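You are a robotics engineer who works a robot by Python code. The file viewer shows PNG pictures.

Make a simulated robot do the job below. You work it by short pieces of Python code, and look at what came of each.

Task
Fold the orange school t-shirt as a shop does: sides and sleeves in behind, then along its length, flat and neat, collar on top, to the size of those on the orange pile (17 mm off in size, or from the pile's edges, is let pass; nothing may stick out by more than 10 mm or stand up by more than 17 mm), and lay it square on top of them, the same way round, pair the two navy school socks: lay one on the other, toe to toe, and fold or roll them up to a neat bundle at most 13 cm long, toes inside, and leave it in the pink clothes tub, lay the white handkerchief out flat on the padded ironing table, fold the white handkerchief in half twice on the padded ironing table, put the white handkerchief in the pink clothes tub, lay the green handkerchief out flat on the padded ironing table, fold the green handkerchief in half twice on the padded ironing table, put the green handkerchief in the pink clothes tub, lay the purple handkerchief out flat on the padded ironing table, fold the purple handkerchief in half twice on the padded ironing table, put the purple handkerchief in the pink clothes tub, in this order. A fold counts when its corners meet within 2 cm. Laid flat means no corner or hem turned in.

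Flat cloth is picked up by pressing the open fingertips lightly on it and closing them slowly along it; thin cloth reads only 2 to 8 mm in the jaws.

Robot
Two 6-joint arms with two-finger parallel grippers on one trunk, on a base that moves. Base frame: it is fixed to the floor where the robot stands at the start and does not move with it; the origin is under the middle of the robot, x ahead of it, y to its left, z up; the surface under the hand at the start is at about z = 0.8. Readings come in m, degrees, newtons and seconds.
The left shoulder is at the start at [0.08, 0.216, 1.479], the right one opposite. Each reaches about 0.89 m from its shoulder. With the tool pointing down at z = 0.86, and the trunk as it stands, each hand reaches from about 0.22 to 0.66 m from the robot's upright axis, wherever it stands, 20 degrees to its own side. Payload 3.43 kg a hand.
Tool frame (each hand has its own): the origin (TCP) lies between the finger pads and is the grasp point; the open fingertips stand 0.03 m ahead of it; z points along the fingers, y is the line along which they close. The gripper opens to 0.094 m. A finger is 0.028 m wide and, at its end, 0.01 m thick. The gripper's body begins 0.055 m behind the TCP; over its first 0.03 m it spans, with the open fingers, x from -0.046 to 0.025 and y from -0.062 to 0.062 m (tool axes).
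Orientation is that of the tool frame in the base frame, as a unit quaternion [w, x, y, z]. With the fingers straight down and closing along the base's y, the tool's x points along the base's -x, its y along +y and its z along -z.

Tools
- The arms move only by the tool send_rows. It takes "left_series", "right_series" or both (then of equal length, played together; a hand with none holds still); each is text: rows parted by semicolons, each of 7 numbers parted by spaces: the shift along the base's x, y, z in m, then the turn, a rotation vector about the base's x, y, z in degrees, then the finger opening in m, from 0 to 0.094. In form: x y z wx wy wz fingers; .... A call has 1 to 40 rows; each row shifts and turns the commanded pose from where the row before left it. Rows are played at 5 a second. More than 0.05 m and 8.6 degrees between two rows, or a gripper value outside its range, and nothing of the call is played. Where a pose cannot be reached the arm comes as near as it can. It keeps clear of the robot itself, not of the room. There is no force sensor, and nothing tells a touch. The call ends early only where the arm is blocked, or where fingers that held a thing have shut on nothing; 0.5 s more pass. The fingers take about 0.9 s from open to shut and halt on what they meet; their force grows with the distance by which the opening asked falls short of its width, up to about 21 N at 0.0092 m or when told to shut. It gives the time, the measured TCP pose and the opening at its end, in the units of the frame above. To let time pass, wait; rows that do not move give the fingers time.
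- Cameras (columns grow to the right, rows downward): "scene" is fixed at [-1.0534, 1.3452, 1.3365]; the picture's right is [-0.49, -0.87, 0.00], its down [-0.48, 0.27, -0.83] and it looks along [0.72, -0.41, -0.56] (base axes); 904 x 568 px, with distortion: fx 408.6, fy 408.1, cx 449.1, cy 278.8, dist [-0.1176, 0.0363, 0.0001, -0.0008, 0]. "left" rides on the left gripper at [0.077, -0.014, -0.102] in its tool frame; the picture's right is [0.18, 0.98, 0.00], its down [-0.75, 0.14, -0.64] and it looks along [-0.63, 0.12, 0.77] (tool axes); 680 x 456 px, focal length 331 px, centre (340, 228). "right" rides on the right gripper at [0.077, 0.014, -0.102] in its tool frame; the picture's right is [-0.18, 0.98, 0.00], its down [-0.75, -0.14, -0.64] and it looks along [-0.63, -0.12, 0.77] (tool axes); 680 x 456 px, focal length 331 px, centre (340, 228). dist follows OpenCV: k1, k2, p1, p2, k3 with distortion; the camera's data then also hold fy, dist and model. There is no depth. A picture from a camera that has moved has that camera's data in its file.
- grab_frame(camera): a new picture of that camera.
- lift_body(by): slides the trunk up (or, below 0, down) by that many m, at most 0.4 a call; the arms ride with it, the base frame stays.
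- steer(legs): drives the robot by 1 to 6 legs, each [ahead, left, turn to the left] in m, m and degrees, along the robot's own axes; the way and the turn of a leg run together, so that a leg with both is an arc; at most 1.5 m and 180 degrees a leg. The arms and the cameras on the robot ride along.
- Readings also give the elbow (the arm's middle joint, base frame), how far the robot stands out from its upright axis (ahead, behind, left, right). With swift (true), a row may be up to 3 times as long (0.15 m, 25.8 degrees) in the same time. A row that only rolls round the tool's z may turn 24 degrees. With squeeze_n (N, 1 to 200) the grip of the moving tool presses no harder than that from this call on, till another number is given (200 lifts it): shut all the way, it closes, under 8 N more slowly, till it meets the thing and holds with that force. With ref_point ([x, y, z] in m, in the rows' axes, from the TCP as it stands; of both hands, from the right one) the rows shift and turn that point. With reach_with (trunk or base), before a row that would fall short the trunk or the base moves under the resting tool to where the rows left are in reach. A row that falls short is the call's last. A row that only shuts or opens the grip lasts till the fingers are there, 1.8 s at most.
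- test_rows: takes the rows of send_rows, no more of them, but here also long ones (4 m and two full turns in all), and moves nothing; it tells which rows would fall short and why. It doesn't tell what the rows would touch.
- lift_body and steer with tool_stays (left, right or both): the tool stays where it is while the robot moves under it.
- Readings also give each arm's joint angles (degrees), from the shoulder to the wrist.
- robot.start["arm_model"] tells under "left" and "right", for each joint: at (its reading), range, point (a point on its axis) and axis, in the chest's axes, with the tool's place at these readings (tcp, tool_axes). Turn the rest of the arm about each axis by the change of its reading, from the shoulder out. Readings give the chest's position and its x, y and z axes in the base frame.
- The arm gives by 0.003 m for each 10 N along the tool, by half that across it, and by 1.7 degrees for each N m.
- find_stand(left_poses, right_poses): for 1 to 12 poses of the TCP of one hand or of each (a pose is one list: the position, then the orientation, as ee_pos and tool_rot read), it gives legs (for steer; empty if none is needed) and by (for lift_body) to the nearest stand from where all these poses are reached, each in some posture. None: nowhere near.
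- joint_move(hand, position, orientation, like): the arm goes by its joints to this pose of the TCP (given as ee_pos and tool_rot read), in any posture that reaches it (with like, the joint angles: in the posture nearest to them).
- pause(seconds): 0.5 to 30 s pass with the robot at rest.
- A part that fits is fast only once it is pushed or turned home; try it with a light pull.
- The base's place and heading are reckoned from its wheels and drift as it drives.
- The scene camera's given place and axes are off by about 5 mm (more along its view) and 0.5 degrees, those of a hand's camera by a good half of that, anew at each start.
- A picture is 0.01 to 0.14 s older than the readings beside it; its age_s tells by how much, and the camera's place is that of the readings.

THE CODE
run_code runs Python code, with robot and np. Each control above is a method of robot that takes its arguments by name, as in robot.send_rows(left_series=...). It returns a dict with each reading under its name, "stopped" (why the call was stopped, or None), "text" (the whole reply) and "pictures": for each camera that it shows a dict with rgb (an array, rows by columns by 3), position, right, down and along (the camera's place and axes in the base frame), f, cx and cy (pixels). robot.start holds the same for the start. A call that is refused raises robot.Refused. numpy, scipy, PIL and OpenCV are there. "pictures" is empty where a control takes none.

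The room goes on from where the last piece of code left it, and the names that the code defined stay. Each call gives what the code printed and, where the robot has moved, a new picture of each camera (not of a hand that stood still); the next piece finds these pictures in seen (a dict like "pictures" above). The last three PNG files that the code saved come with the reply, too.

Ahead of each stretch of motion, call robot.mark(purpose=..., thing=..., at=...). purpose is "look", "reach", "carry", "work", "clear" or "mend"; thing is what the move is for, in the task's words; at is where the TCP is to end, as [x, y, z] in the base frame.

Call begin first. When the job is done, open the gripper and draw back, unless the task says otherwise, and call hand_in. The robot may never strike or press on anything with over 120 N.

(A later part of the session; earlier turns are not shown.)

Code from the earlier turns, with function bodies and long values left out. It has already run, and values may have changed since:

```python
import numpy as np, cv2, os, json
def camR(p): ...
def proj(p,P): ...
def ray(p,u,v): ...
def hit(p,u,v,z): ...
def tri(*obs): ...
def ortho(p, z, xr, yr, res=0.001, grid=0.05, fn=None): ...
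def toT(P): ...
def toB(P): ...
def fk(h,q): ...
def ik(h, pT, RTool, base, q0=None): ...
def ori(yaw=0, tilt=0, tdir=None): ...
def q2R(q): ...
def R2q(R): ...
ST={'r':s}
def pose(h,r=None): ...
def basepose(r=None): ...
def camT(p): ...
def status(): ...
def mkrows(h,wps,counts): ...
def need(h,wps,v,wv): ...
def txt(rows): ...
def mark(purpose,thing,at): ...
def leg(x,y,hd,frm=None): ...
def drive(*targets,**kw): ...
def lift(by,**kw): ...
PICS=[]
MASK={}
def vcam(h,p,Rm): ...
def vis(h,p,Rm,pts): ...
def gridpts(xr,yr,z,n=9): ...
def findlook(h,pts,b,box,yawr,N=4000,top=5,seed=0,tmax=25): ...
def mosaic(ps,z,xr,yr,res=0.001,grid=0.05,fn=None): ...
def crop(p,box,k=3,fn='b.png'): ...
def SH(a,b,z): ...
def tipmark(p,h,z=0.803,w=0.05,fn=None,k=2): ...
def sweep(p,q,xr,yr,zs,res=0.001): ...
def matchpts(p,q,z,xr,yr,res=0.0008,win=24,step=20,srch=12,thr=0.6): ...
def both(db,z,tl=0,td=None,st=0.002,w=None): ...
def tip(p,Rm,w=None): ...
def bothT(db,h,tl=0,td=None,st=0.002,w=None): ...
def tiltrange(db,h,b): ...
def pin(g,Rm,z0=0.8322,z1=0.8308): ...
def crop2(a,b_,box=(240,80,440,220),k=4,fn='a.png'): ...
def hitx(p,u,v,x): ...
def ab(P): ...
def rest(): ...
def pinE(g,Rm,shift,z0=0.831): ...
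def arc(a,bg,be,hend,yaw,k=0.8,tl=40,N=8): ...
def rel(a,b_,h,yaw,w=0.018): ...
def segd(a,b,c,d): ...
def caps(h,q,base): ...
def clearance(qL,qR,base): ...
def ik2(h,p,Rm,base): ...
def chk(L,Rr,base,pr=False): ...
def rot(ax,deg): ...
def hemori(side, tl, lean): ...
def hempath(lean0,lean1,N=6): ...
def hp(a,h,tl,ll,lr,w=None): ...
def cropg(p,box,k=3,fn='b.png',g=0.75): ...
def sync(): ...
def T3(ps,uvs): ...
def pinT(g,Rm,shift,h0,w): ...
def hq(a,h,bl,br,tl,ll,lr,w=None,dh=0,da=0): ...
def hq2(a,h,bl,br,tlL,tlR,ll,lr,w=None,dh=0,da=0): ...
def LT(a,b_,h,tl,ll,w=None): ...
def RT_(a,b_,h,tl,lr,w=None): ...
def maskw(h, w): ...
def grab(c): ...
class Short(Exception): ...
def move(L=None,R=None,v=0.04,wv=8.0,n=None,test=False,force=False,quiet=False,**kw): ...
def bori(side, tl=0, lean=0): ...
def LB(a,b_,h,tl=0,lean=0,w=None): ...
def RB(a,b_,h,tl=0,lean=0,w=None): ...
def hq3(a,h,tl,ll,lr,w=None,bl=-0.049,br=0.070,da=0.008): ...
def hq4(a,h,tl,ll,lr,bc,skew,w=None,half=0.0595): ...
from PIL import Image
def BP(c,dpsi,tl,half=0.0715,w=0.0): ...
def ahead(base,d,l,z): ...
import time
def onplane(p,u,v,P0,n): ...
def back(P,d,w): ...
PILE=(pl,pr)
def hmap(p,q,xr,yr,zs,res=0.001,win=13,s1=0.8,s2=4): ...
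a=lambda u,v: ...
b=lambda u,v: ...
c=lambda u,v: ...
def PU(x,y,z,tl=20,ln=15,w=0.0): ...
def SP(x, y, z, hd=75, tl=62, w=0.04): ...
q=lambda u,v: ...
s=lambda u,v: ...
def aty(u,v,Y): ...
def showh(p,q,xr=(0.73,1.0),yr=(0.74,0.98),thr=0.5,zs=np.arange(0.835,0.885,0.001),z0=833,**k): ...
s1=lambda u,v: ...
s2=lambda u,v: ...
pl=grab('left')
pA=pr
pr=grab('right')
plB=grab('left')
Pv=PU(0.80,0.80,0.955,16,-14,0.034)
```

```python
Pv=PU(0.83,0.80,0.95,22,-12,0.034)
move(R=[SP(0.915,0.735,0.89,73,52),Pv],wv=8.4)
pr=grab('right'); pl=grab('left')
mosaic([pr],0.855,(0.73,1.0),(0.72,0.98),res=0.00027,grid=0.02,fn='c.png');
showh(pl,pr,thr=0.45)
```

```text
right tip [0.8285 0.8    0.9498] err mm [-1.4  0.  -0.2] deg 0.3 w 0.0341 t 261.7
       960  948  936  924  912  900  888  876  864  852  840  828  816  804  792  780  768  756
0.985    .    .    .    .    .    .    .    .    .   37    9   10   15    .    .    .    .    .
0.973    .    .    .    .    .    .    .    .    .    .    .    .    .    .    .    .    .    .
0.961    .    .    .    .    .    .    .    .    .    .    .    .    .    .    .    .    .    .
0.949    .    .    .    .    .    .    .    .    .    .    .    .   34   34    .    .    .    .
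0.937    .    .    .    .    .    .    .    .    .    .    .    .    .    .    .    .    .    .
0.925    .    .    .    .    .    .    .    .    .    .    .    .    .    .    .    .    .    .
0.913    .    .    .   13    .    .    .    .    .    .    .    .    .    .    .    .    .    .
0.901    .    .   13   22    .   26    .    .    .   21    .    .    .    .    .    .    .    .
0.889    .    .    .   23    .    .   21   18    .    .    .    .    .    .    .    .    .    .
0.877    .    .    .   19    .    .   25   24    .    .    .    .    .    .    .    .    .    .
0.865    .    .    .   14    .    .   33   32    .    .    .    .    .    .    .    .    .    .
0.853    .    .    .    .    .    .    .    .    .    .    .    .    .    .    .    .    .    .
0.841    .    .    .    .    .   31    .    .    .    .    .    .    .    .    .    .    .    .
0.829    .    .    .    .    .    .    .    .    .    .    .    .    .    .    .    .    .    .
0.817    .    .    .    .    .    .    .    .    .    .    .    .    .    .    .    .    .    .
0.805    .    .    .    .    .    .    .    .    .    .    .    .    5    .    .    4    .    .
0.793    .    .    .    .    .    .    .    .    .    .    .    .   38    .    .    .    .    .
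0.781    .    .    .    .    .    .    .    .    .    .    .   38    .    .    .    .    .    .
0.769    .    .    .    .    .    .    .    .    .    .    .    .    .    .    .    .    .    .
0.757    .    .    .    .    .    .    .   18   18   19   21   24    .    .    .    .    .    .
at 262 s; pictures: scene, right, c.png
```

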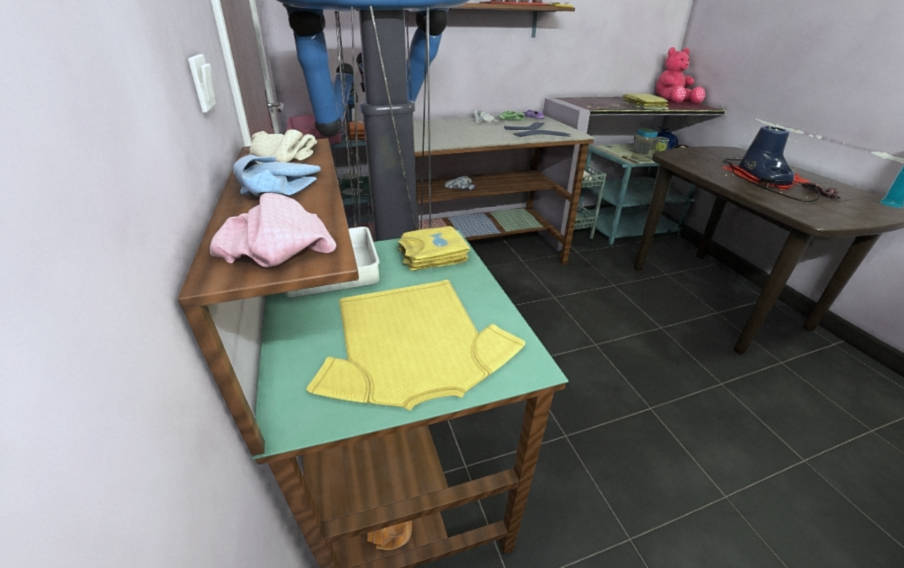

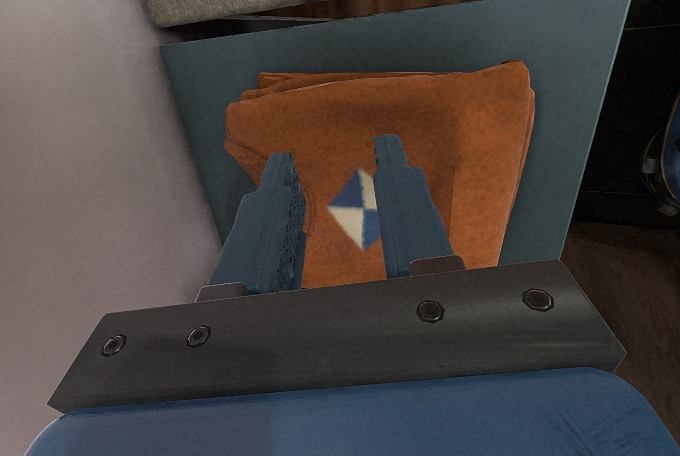

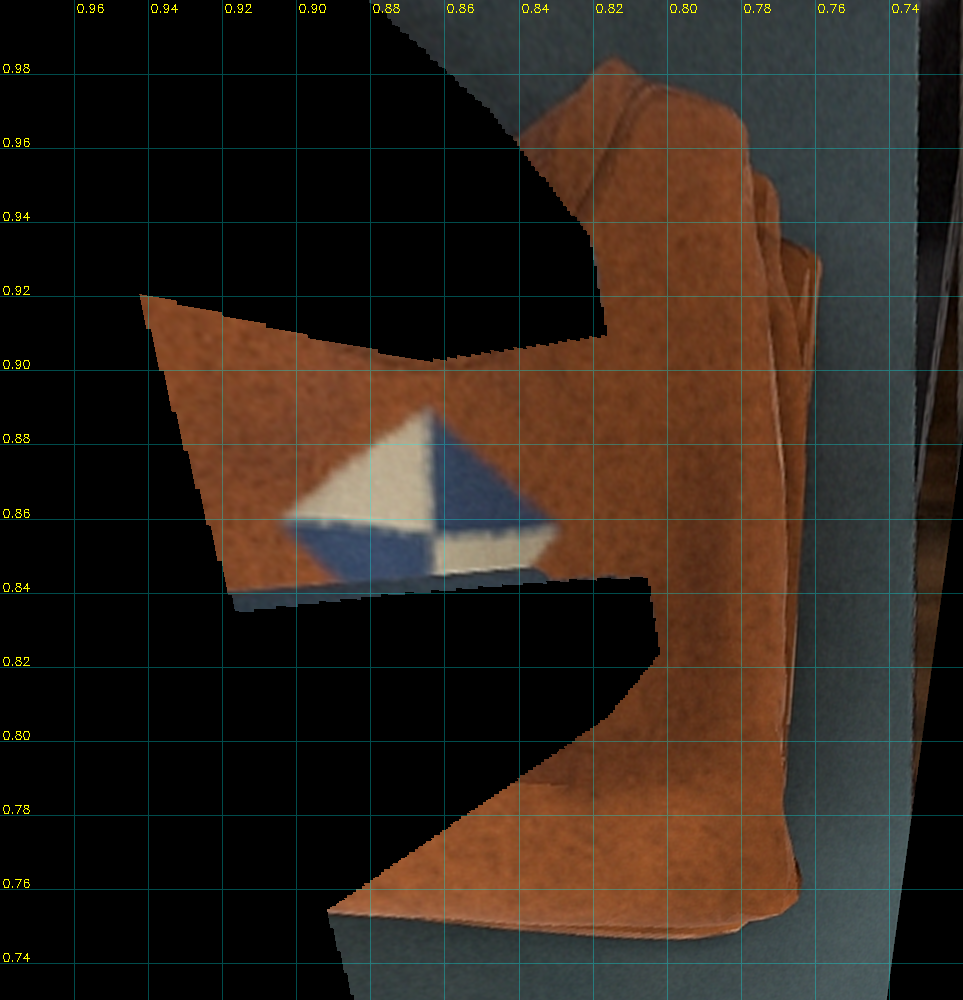

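```python
showh(PILE[0],pr,thr=0.4,yr=(0.745,0.90),xr=(0.74,0.99))
Rs=[p for p in PICS if p['name']=='right']
showh(Rs[-2],pr,thr=0.4,yr=(0.745,0.90),xr=(0.84,0.99))
showh(pl,pr,thr=0.3,yr=(0.745,0.90),xr=(0.74,0.99),win=17)
```

```text
880  868  856  844  832  820  808  796  784  772  760
0.975    .    .    .   31    .   12   13    .    6    .    .
0.963    .    .    .    .    .   12   14    .   27    .    .
0.951    .    .    .    .    .   37   35    .   30    .    .
0.939    .    .    .    .    .    .   36    .   31    .    .
0.927    .    .    .    .    .    .    .    .    .    .    .
0.915    .    .    .    .    .    5   46    .    .    .    .
0.903   19   16    .    .   11   25    .    .    .    .    .
0.891   27   24   23   25   40    .    .    .    .    .    .
0.879   27   24   24   24    .    .    .    .    .    .    .
0.867   29   24    .    .    .    .    .    .    .    .    .
0.855   32   24    .    .    .    .    .    .    .    .    .
0.843    .   24    .    .    .    .    .    .    .    .    .
0.831    .    .    .    .    .    .    .    .    .    .    .
0.819    .    .    .    .    .    .    .    .    .    .    .
0.807    .    .    .    .    .    .    .    .    .    .    .
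0.795    .    .    .    .    4    .    .    .    .   38    .
0.783    .    .    .    .   35   35   48   37   37    9    .
0.771    .    .    .    .   46    .    .   33    .    .    .
0.759   10   12   14   17   16   22   26   27   41   21    .
       880  868  856  844  832  820  808  796  784  772  760
0.975    .    .    .    .   19   18   12    .   11    .    .
0.963    .    .    .    .   31   31    .    .    .    .    .
0.951    .    .    .    .    .    .   35    .   10    .    .
0.939    .    .    .    .    .   47   35    .   11    .    .
0.927    .    .    .    .    .    .   26    .   13   19    .
0.915    .    .    .    .    .    .   23    .   15   12    6
0.903    .    .    .    .    .   20   26    .   12   30    5
0.891    .    .    .    .    .    .    .    .    .    9   41
0.879    .    .    .    .    .    .    .    .    .   10   18
0.867    .    .    .    .    .    .    .    .    .    .    .
0.855    .    .    .    .    .    .    .    .    .    .    .
       880  868  856  844  832  820  808  796  784  772  760
0.975    .    .    .    .    .    .    .    .    .    .    .
0.963    .    .    .    .   38    9    .    .    .    .    .
0.951    .    .    .    .    .   34   34    .    .    .    .
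0.939    .    .    .    .    .    .   34    .    .    .    .
0.927    .    .    .    .    .    .    .    .    .    .    .
0.915    .    .    .    .    .    .    .    .    .    .    .
0.903    .    .    .   19    .    .    .    .    .    .    .
0.891   17   24   28    .    .    .    .    .    .    .    .
0.879   24   24    .    .    .    .    .    .    .    .    .
0.867   31    .    .    .    .    .    .    .    .    .    .
0.855    .    .    .    .    .    .    .    .    .    .    .
0.843    .    .    .    .    .    .    .    .    .    .    .
0.831    .    .    .    .    .    .    .    .    .    .    .
0.819    .    .    .    .    .    .    .    .    .    9    .
0.807    .    .    .    .    .    .    5    .    4    4    .
0.795    .    .    .    .    .   27   35    .    .    .    .
0.783    .    .    .    .   41   42    .    .    .    .    .
0.771    .    .    .    .   49    .    .    .    .    .    .
0.759   17    .   19   21   22   24    .    .    .    .    .
at 262 s; pictures: none, as the robot has not moved
```

```python
mark('work','orange school t-shirt',(0.782,0.802,0.873))
plA=pl; prA=pr
move(R=[PU(0.786,0.802,0.885,8,0,0.012),PU(0.784,0.802,0.843,4,0,0.012)],n=[3,4])
mark('clear','orange school t-shirt',(0.82,0.80,0.98))
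move(R=[PU(0.786,0.802,0.885,8,0,0.012),Pv],n=[2,3])
pr=grab('right'); pl=grab('left')
crop2(plA,pl,(290,90,460,300),4,'a.png'); crop2(prA,pr,(400,50,550,270),4,'b.png')
showh(PILE[0],pr,thr=0.4,yr=(0.745,0.90),xr=(0.74,0.83))
```

```text
right tip [0.783  0.8016 0.8506] err mm [-1.2 -0.5  7.6] deg 0.5 w 0.0122 t 263.5
right tip [0.8285 0.8003 0.9506] err mm [-1.5  0.2  0.6] deg 0.3 w 0.0338 t 265.0
       880  868  856  844  832  820  808  796  784  772  760
0.815    .    .    .    .    .    .    .    .    .    .    .
0.803    .    .    .    .    .    .    .    .    .    .    .
0.791    .    .    .    .   16   44    .    .    .   38    .
0.779    .    .    .    .   41    .    .    .    .    8    .
0.767    .    .    .    .   40    .    .    .    .    .    .
at 265 s; pictures: scene, a.png, b.png
```

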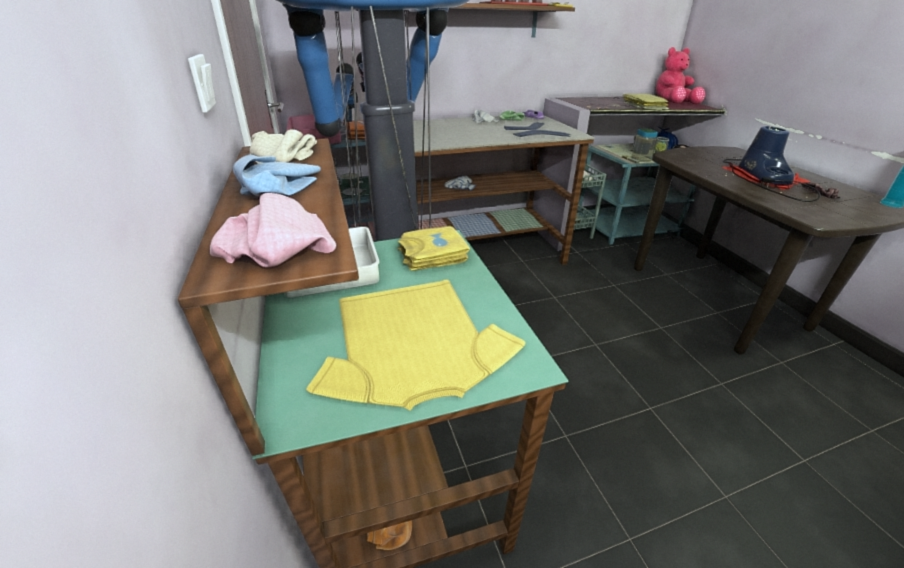

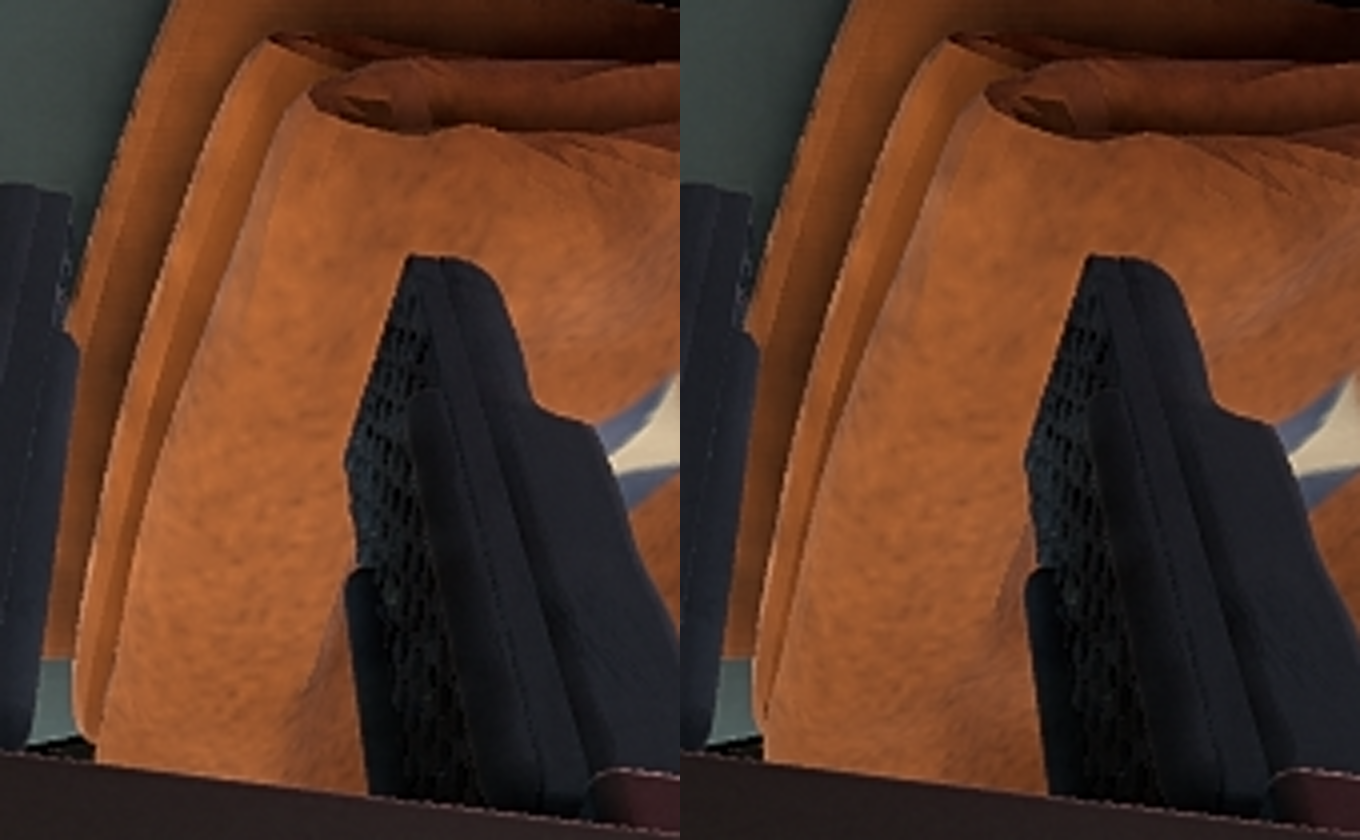

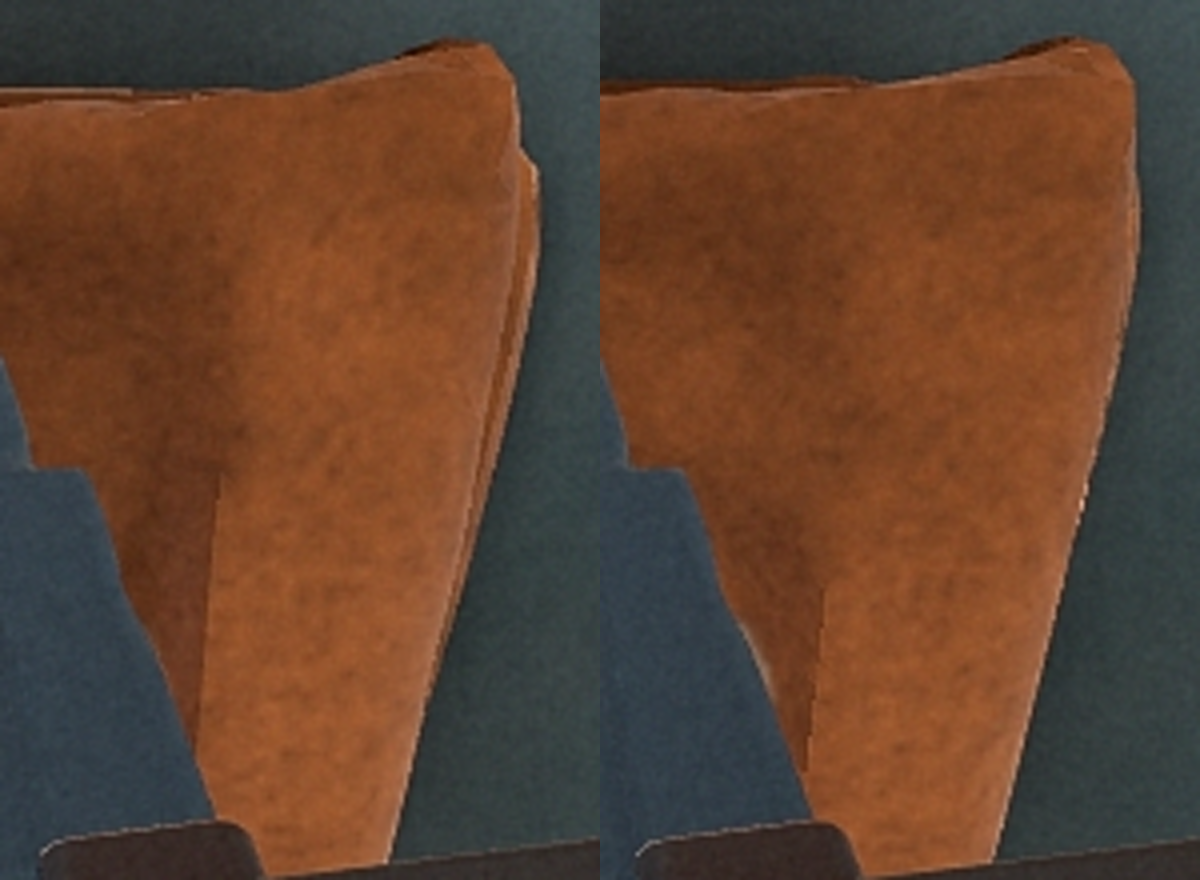

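```python
mark('reach','navy school socks',(0.79,-0.07,0.98))
drive((0.205,0.0,0))
time.sleep(1.2)
pl=grab('left'); pr=grab('right'); ps=grab('scene')
mosaic([pl],0.804,(0.48,1.08),(-0.3,0.3),res=0.0006,fn='b.png'); mosaic([pr],0.804,(0.48,1.08),(-0.3,0.3),res=0.0006,fn='c.png');
```

```text
left [0.7064 0.8154 0.9414] z-axis [ 0.404 -0.003 -0.915] yaw -89.9 w 0.0346 q [-23.3, 5.6, 0.0, 120.4, -9.1, -103.6, -71.0]
right [0.8164 0.6764 0.9774] z-axis [ 0.372 -0.19  -0.909] yaw 94.8 w 0.0338 q [-23.6, 26.1, 0.0, 97.3, -19.9, -106.3, -77.0]
base [0.2215 0.7362 0.4    1.3292] t 270.8 stopped stopped in leg 1: the robot was blocked (the scanner: something stands in the base's way); the commanded pose is now the measured one
at 271 s; pictures: scene, right, left, b.png, c.png
```

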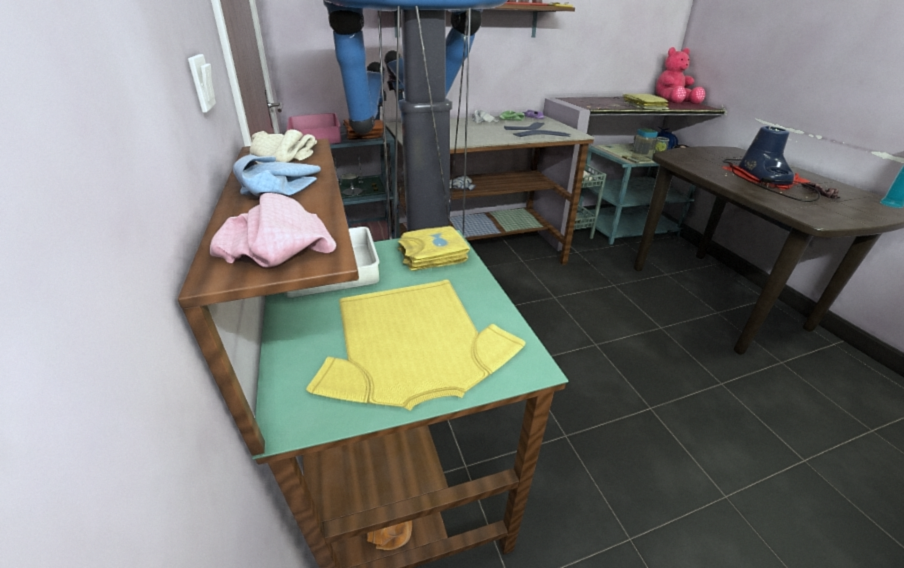

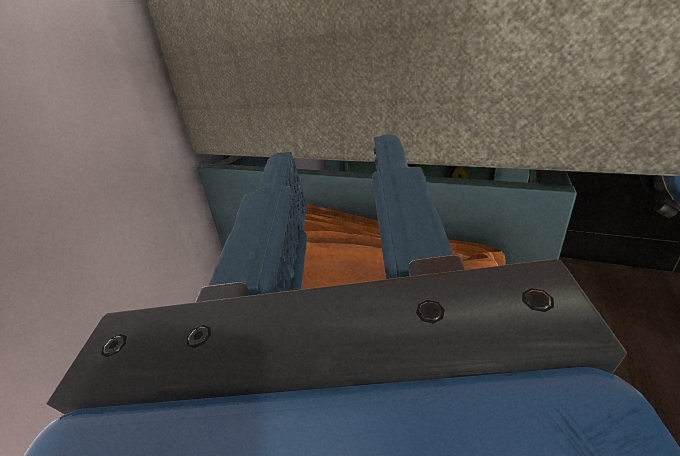

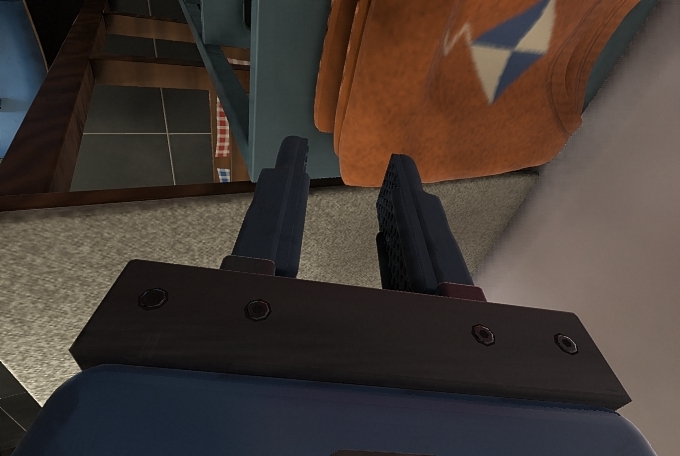

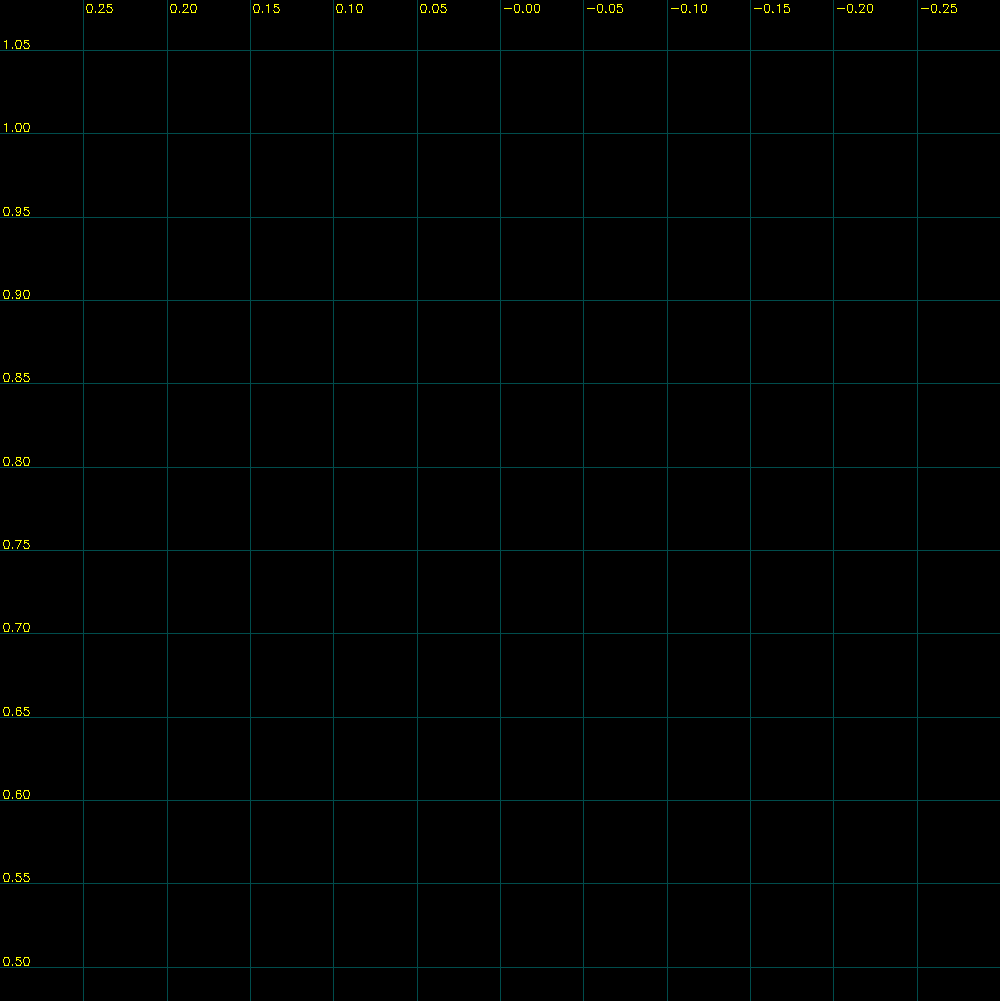

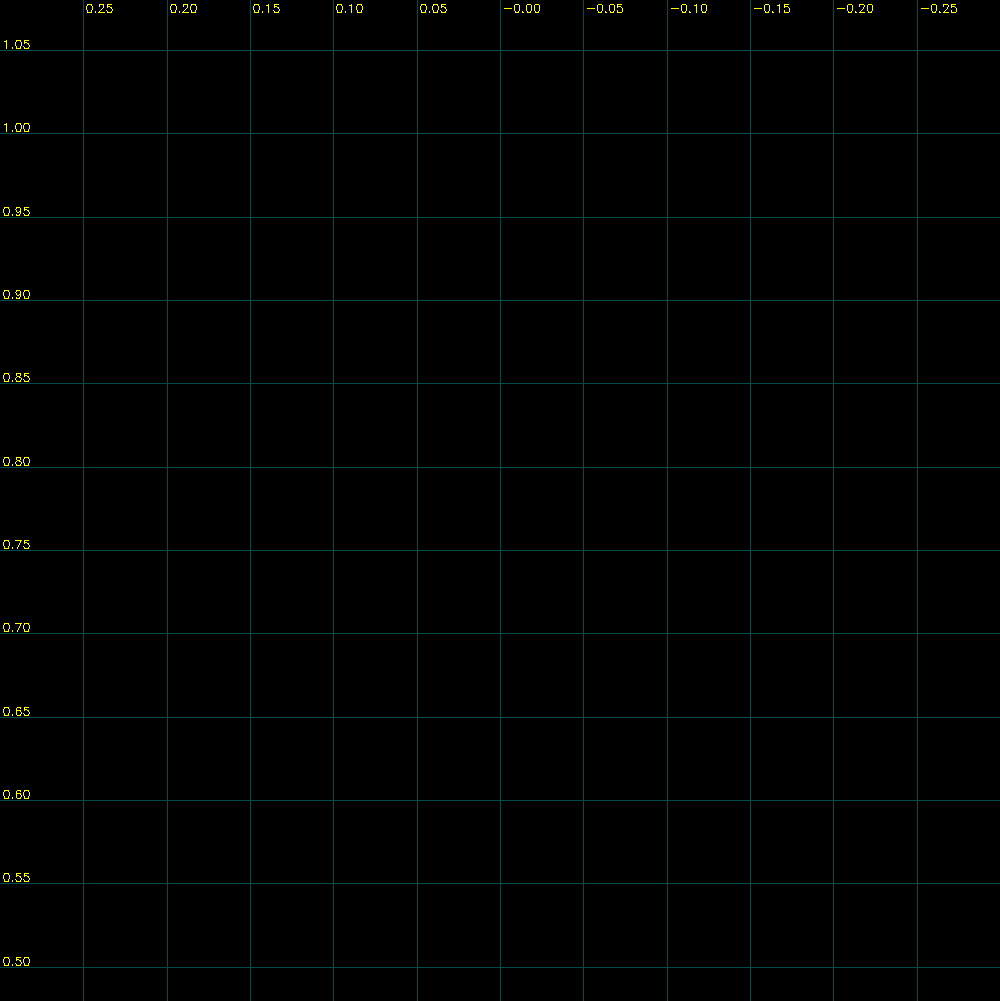

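```python
print(ST['r']['text'])
mosaic([pl],0.15,(0.2,0.9),(0.3,0.95),res=0.001,fn='a.png')
mosaic([PILE[0]],0.15,(0.1,0.9),(0.3,1.05),res=0.001,fn='b.png');
mosaic([PILE[0]],0.0,(0.1,0.9),(0.3,1.05),res=0.001,fn='c.png');
```

```text
clock: 270.8
left_ee_pos: [0.865, 0.6447, 0.9414]
left_tool_rot: [0.162, 0.762, 0.613, 0.128]
left_width: 0.0346
left_joint angles: [-23.3, 5.6, 0.0, 120.4, -9.1, -103.6, -71.0]
left_elbow: [0.556, 0.824, 0.972]
right_ee_pos: [0.9426, 0.4853, 0.9774]
right_tool_rot: [0.039, -0.628, 0.748, -0.21]
right_width: 0.0338
right_joint angles: [-23.6, 26.1, 0.0, 97.3, -19.9, -106.3, -77.0]
right_elbow: [0.596, 0.483, 1.02]
trunk travel left (down, up): [-0.661, 0.179]
robot x, y, heading: [0.3741, 0.6702, -12.0]
stands out: [0.63, 0.38, 0.37, 0.38]
chest position: [0.3744, 0.6715, 1.3292]
chest axes: [[0.9782, -0.2075, -0.0002], [0.2075, 0.9782, 0.0], [0.0002, -0.0001, 1.0]]
stopped in leg 1: the robot was blocked (the scanner: something stands in the base's way); the commanded pose is now the measured one
at 271 s; pictures: a.png, b.png, c.png
```

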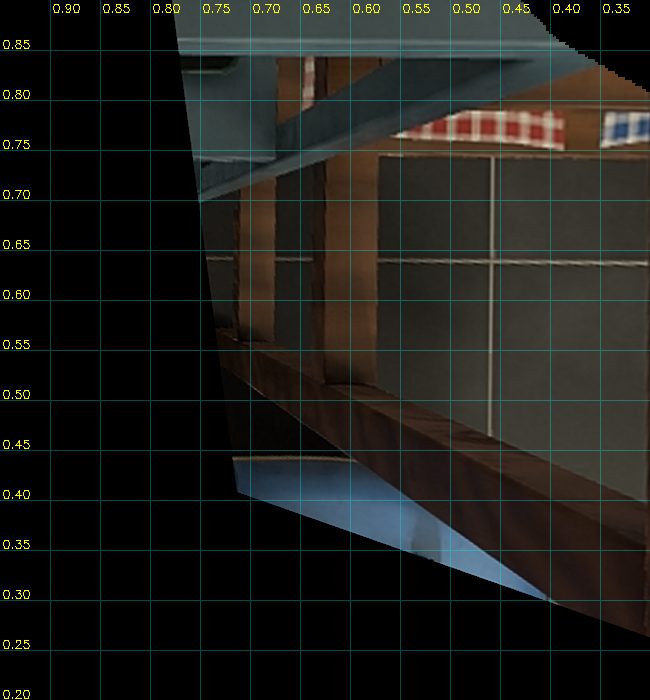

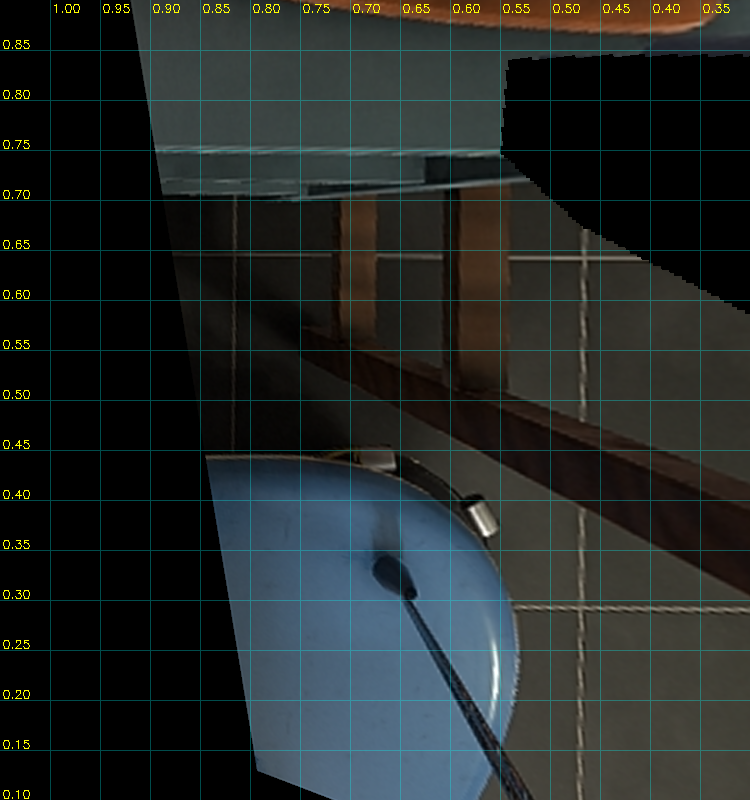

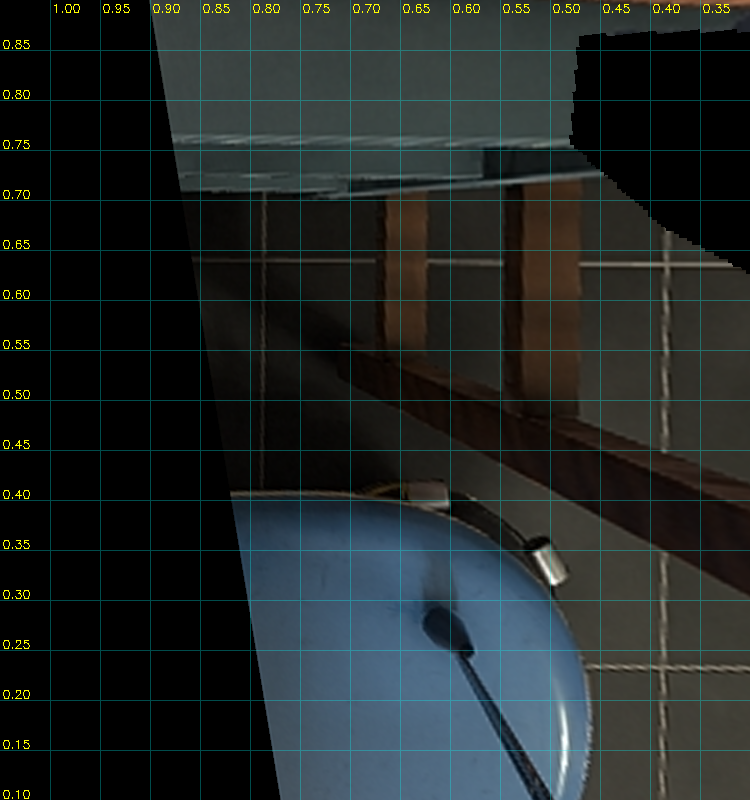

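```python
drive((0.15,0.66,0),(0.18,0.0,0))
time.sleep(1.2)
pl=grab('left'); pr=grab('right'); ps=grab('scene')
mosaic([pl],0.804,(0.48,1.08),(-0.3,0.3),res=0.0006,fn='b.png'); mosaic([pr],0.804,(0.48,1.08),(-0.3,0.3),res=0.0006,fn='c.png');
```

```text
left [0.6682 0.0743 0.9413] z-axis [ 0.406 -0.011 -0.914] yaw -91.0 w 0.0346 q [-23.3, 5.6, 0.0, 120.4, -9.2, -103.6, -71.0]
right [ 0.7753 -0.0669  0.9772] z-axis [ 0.369 -0.198 -0.908] yaw 93.8 w 0.0338 q [-23.6, 26.1, 0.0, 97.3, -19.9, -106.2, -77.0]
base [ 0.182   0.005  -0.7     1.3292] t 276.2 stopped None
at 276 s; pictures: scene, right, left, b.png, c.png
```

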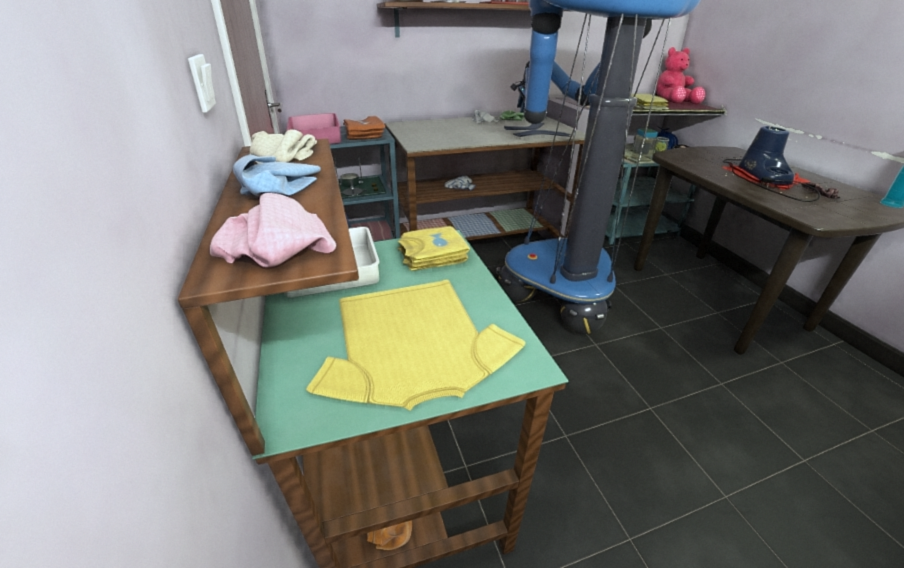

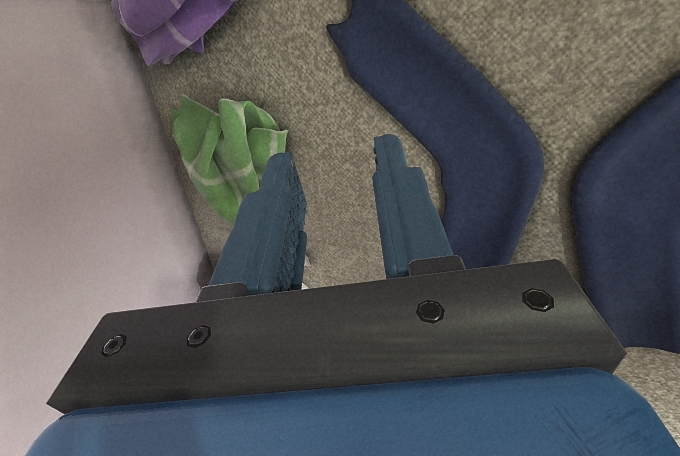

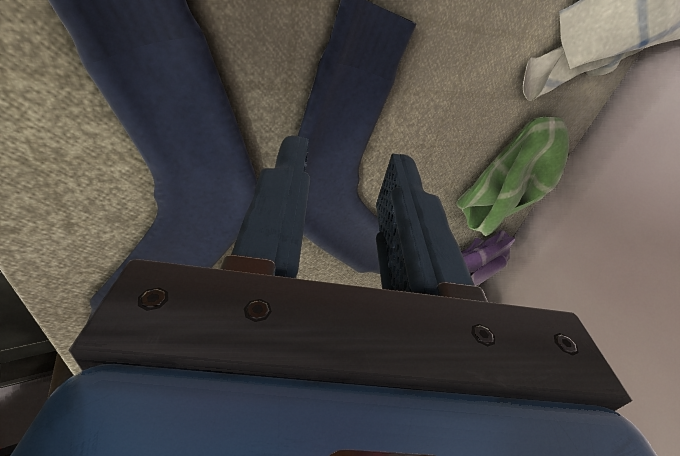

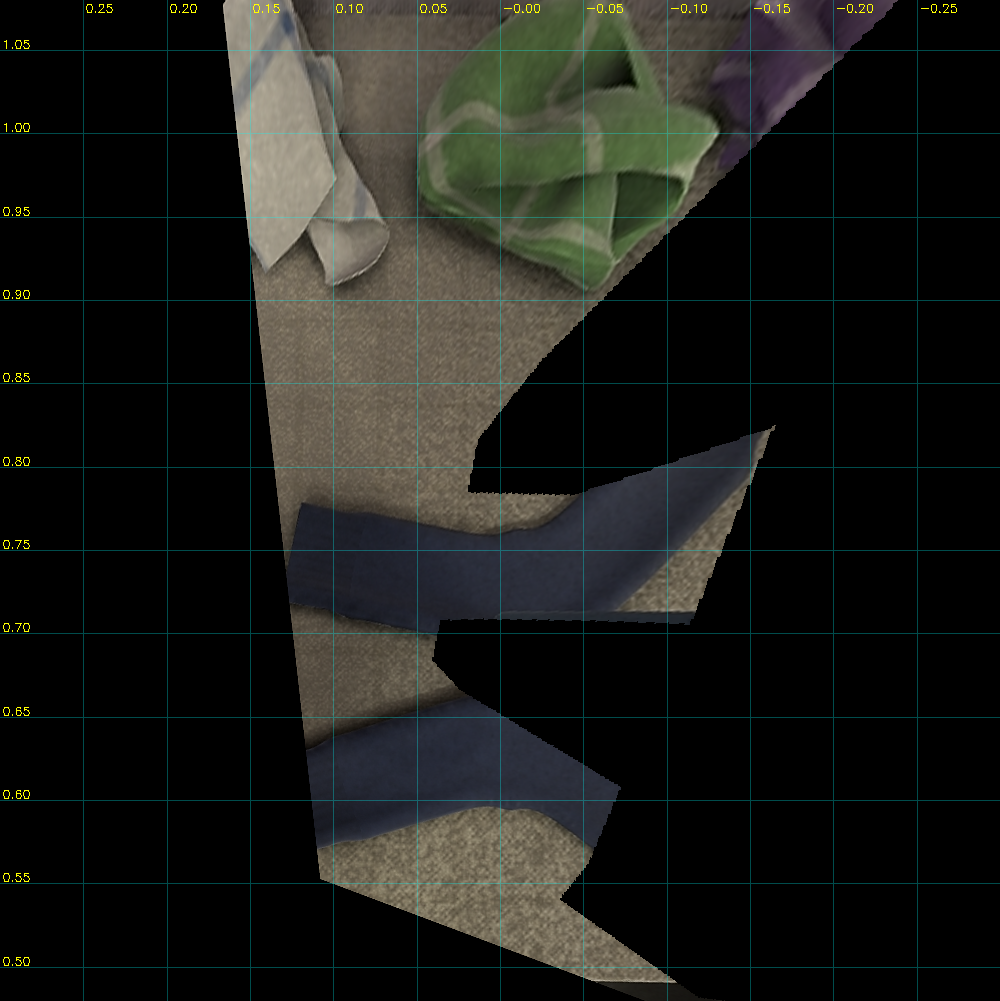

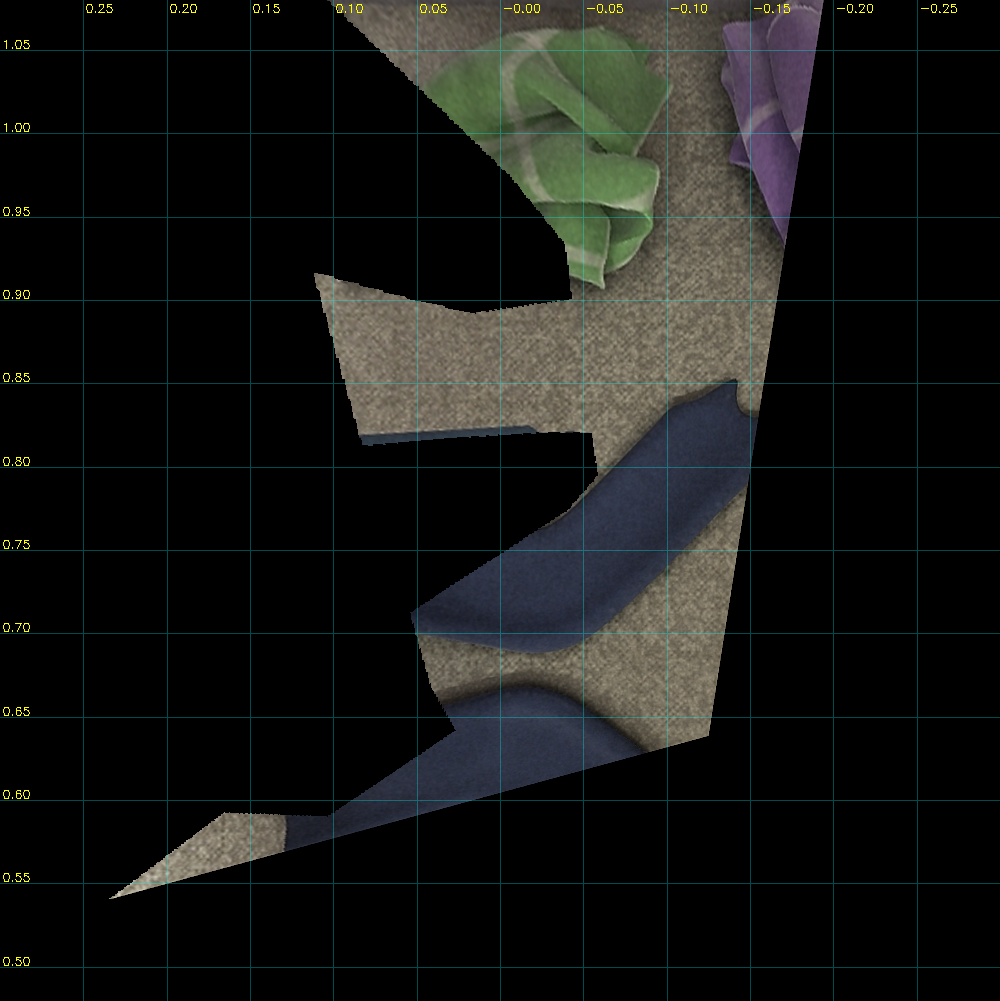

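```python
pts=np.array([(x,y,0.804) for x in np.linspace(0.5,0.87,10) for y in np.linspace(-0.18,0.15,10)])
sc=[]
for i,p in enumerate(PICS):
    if p['name']=='scene': continue
    uv=proj(p,pts); u=uv[:,0].round().astype(int); v=uv[:,1].round().astype(int); d=(pts-p['position'])@p['along']
    ok=(u>0)&(u<679)&(v>0)&(v<455)&(d>0); m=p.get('mask',MASK[p['name']]); o=np.zeros(len(pts),bool); o[ok]=m[v[ok],u[ok]]>0
    if o.mean()>0.3: sc.append((i,p['name'],round(o.mean(),2),p['position'].round(2).tolist()))
print(sc[:40]); print(len(PICS))
```

```text
[(1, 'right', np.float64(0.4), [0.66, 0.28, 1.11]), (163, 'left', np.float64(0.39), [0.62, 0.15, 1.03]), (164, 'right', np.float64(0.35), [0.72, -0.12, 1.08])]
166
at 276 s; pictures: none, as the robot has not moved
```

```python
im=mosaic([PICS[1]],0.805,(0.48,0.9),(-0.22,0.2),res=0.0005,grid=0.05)
im2=mosaic([pl,pr],0.805,(0.48,0.9),(-0.22,0.2),res=0.0005,grid=0.05)
g=lambda I:(255*(I/255.)**0.7).astype(np.uint8)
Image.fromarray(np.hstack([g(im),g(im2)])).save('a.png')
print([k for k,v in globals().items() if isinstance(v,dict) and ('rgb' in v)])
print(robot.start['pictures'].keys())
for c in('left','right'):
    p=camT(robot.start['pictures'][c]); p['name']=c; print(p['position'])
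    if c=='left': SL=p
    else: SR=p
Image.fromarray(g(mosaic([SL,SR],0.805,(0.48,0.9),(-0.22,0.2),res=0.0005,grid=0.05))).save('b.png')
```

```text
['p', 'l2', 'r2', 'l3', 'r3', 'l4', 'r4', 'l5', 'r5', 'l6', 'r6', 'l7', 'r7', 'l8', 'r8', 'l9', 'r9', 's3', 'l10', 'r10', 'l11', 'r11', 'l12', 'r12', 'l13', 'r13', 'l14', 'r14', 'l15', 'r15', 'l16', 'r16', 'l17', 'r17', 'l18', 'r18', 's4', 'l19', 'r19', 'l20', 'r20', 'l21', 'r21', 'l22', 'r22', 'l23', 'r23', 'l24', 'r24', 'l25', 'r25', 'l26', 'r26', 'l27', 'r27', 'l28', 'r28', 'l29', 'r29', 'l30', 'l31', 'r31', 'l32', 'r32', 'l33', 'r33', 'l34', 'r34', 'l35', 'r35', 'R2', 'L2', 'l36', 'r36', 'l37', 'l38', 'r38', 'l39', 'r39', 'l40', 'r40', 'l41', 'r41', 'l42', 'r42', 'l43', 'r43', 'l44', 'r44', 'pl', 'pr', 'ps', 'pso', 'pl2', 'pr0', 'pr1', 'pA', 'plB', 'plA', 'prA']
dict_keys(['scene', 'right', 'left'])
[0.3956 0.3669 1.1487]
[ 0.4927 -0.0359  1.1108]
at 276 s; pictures: a.png, b.png
```

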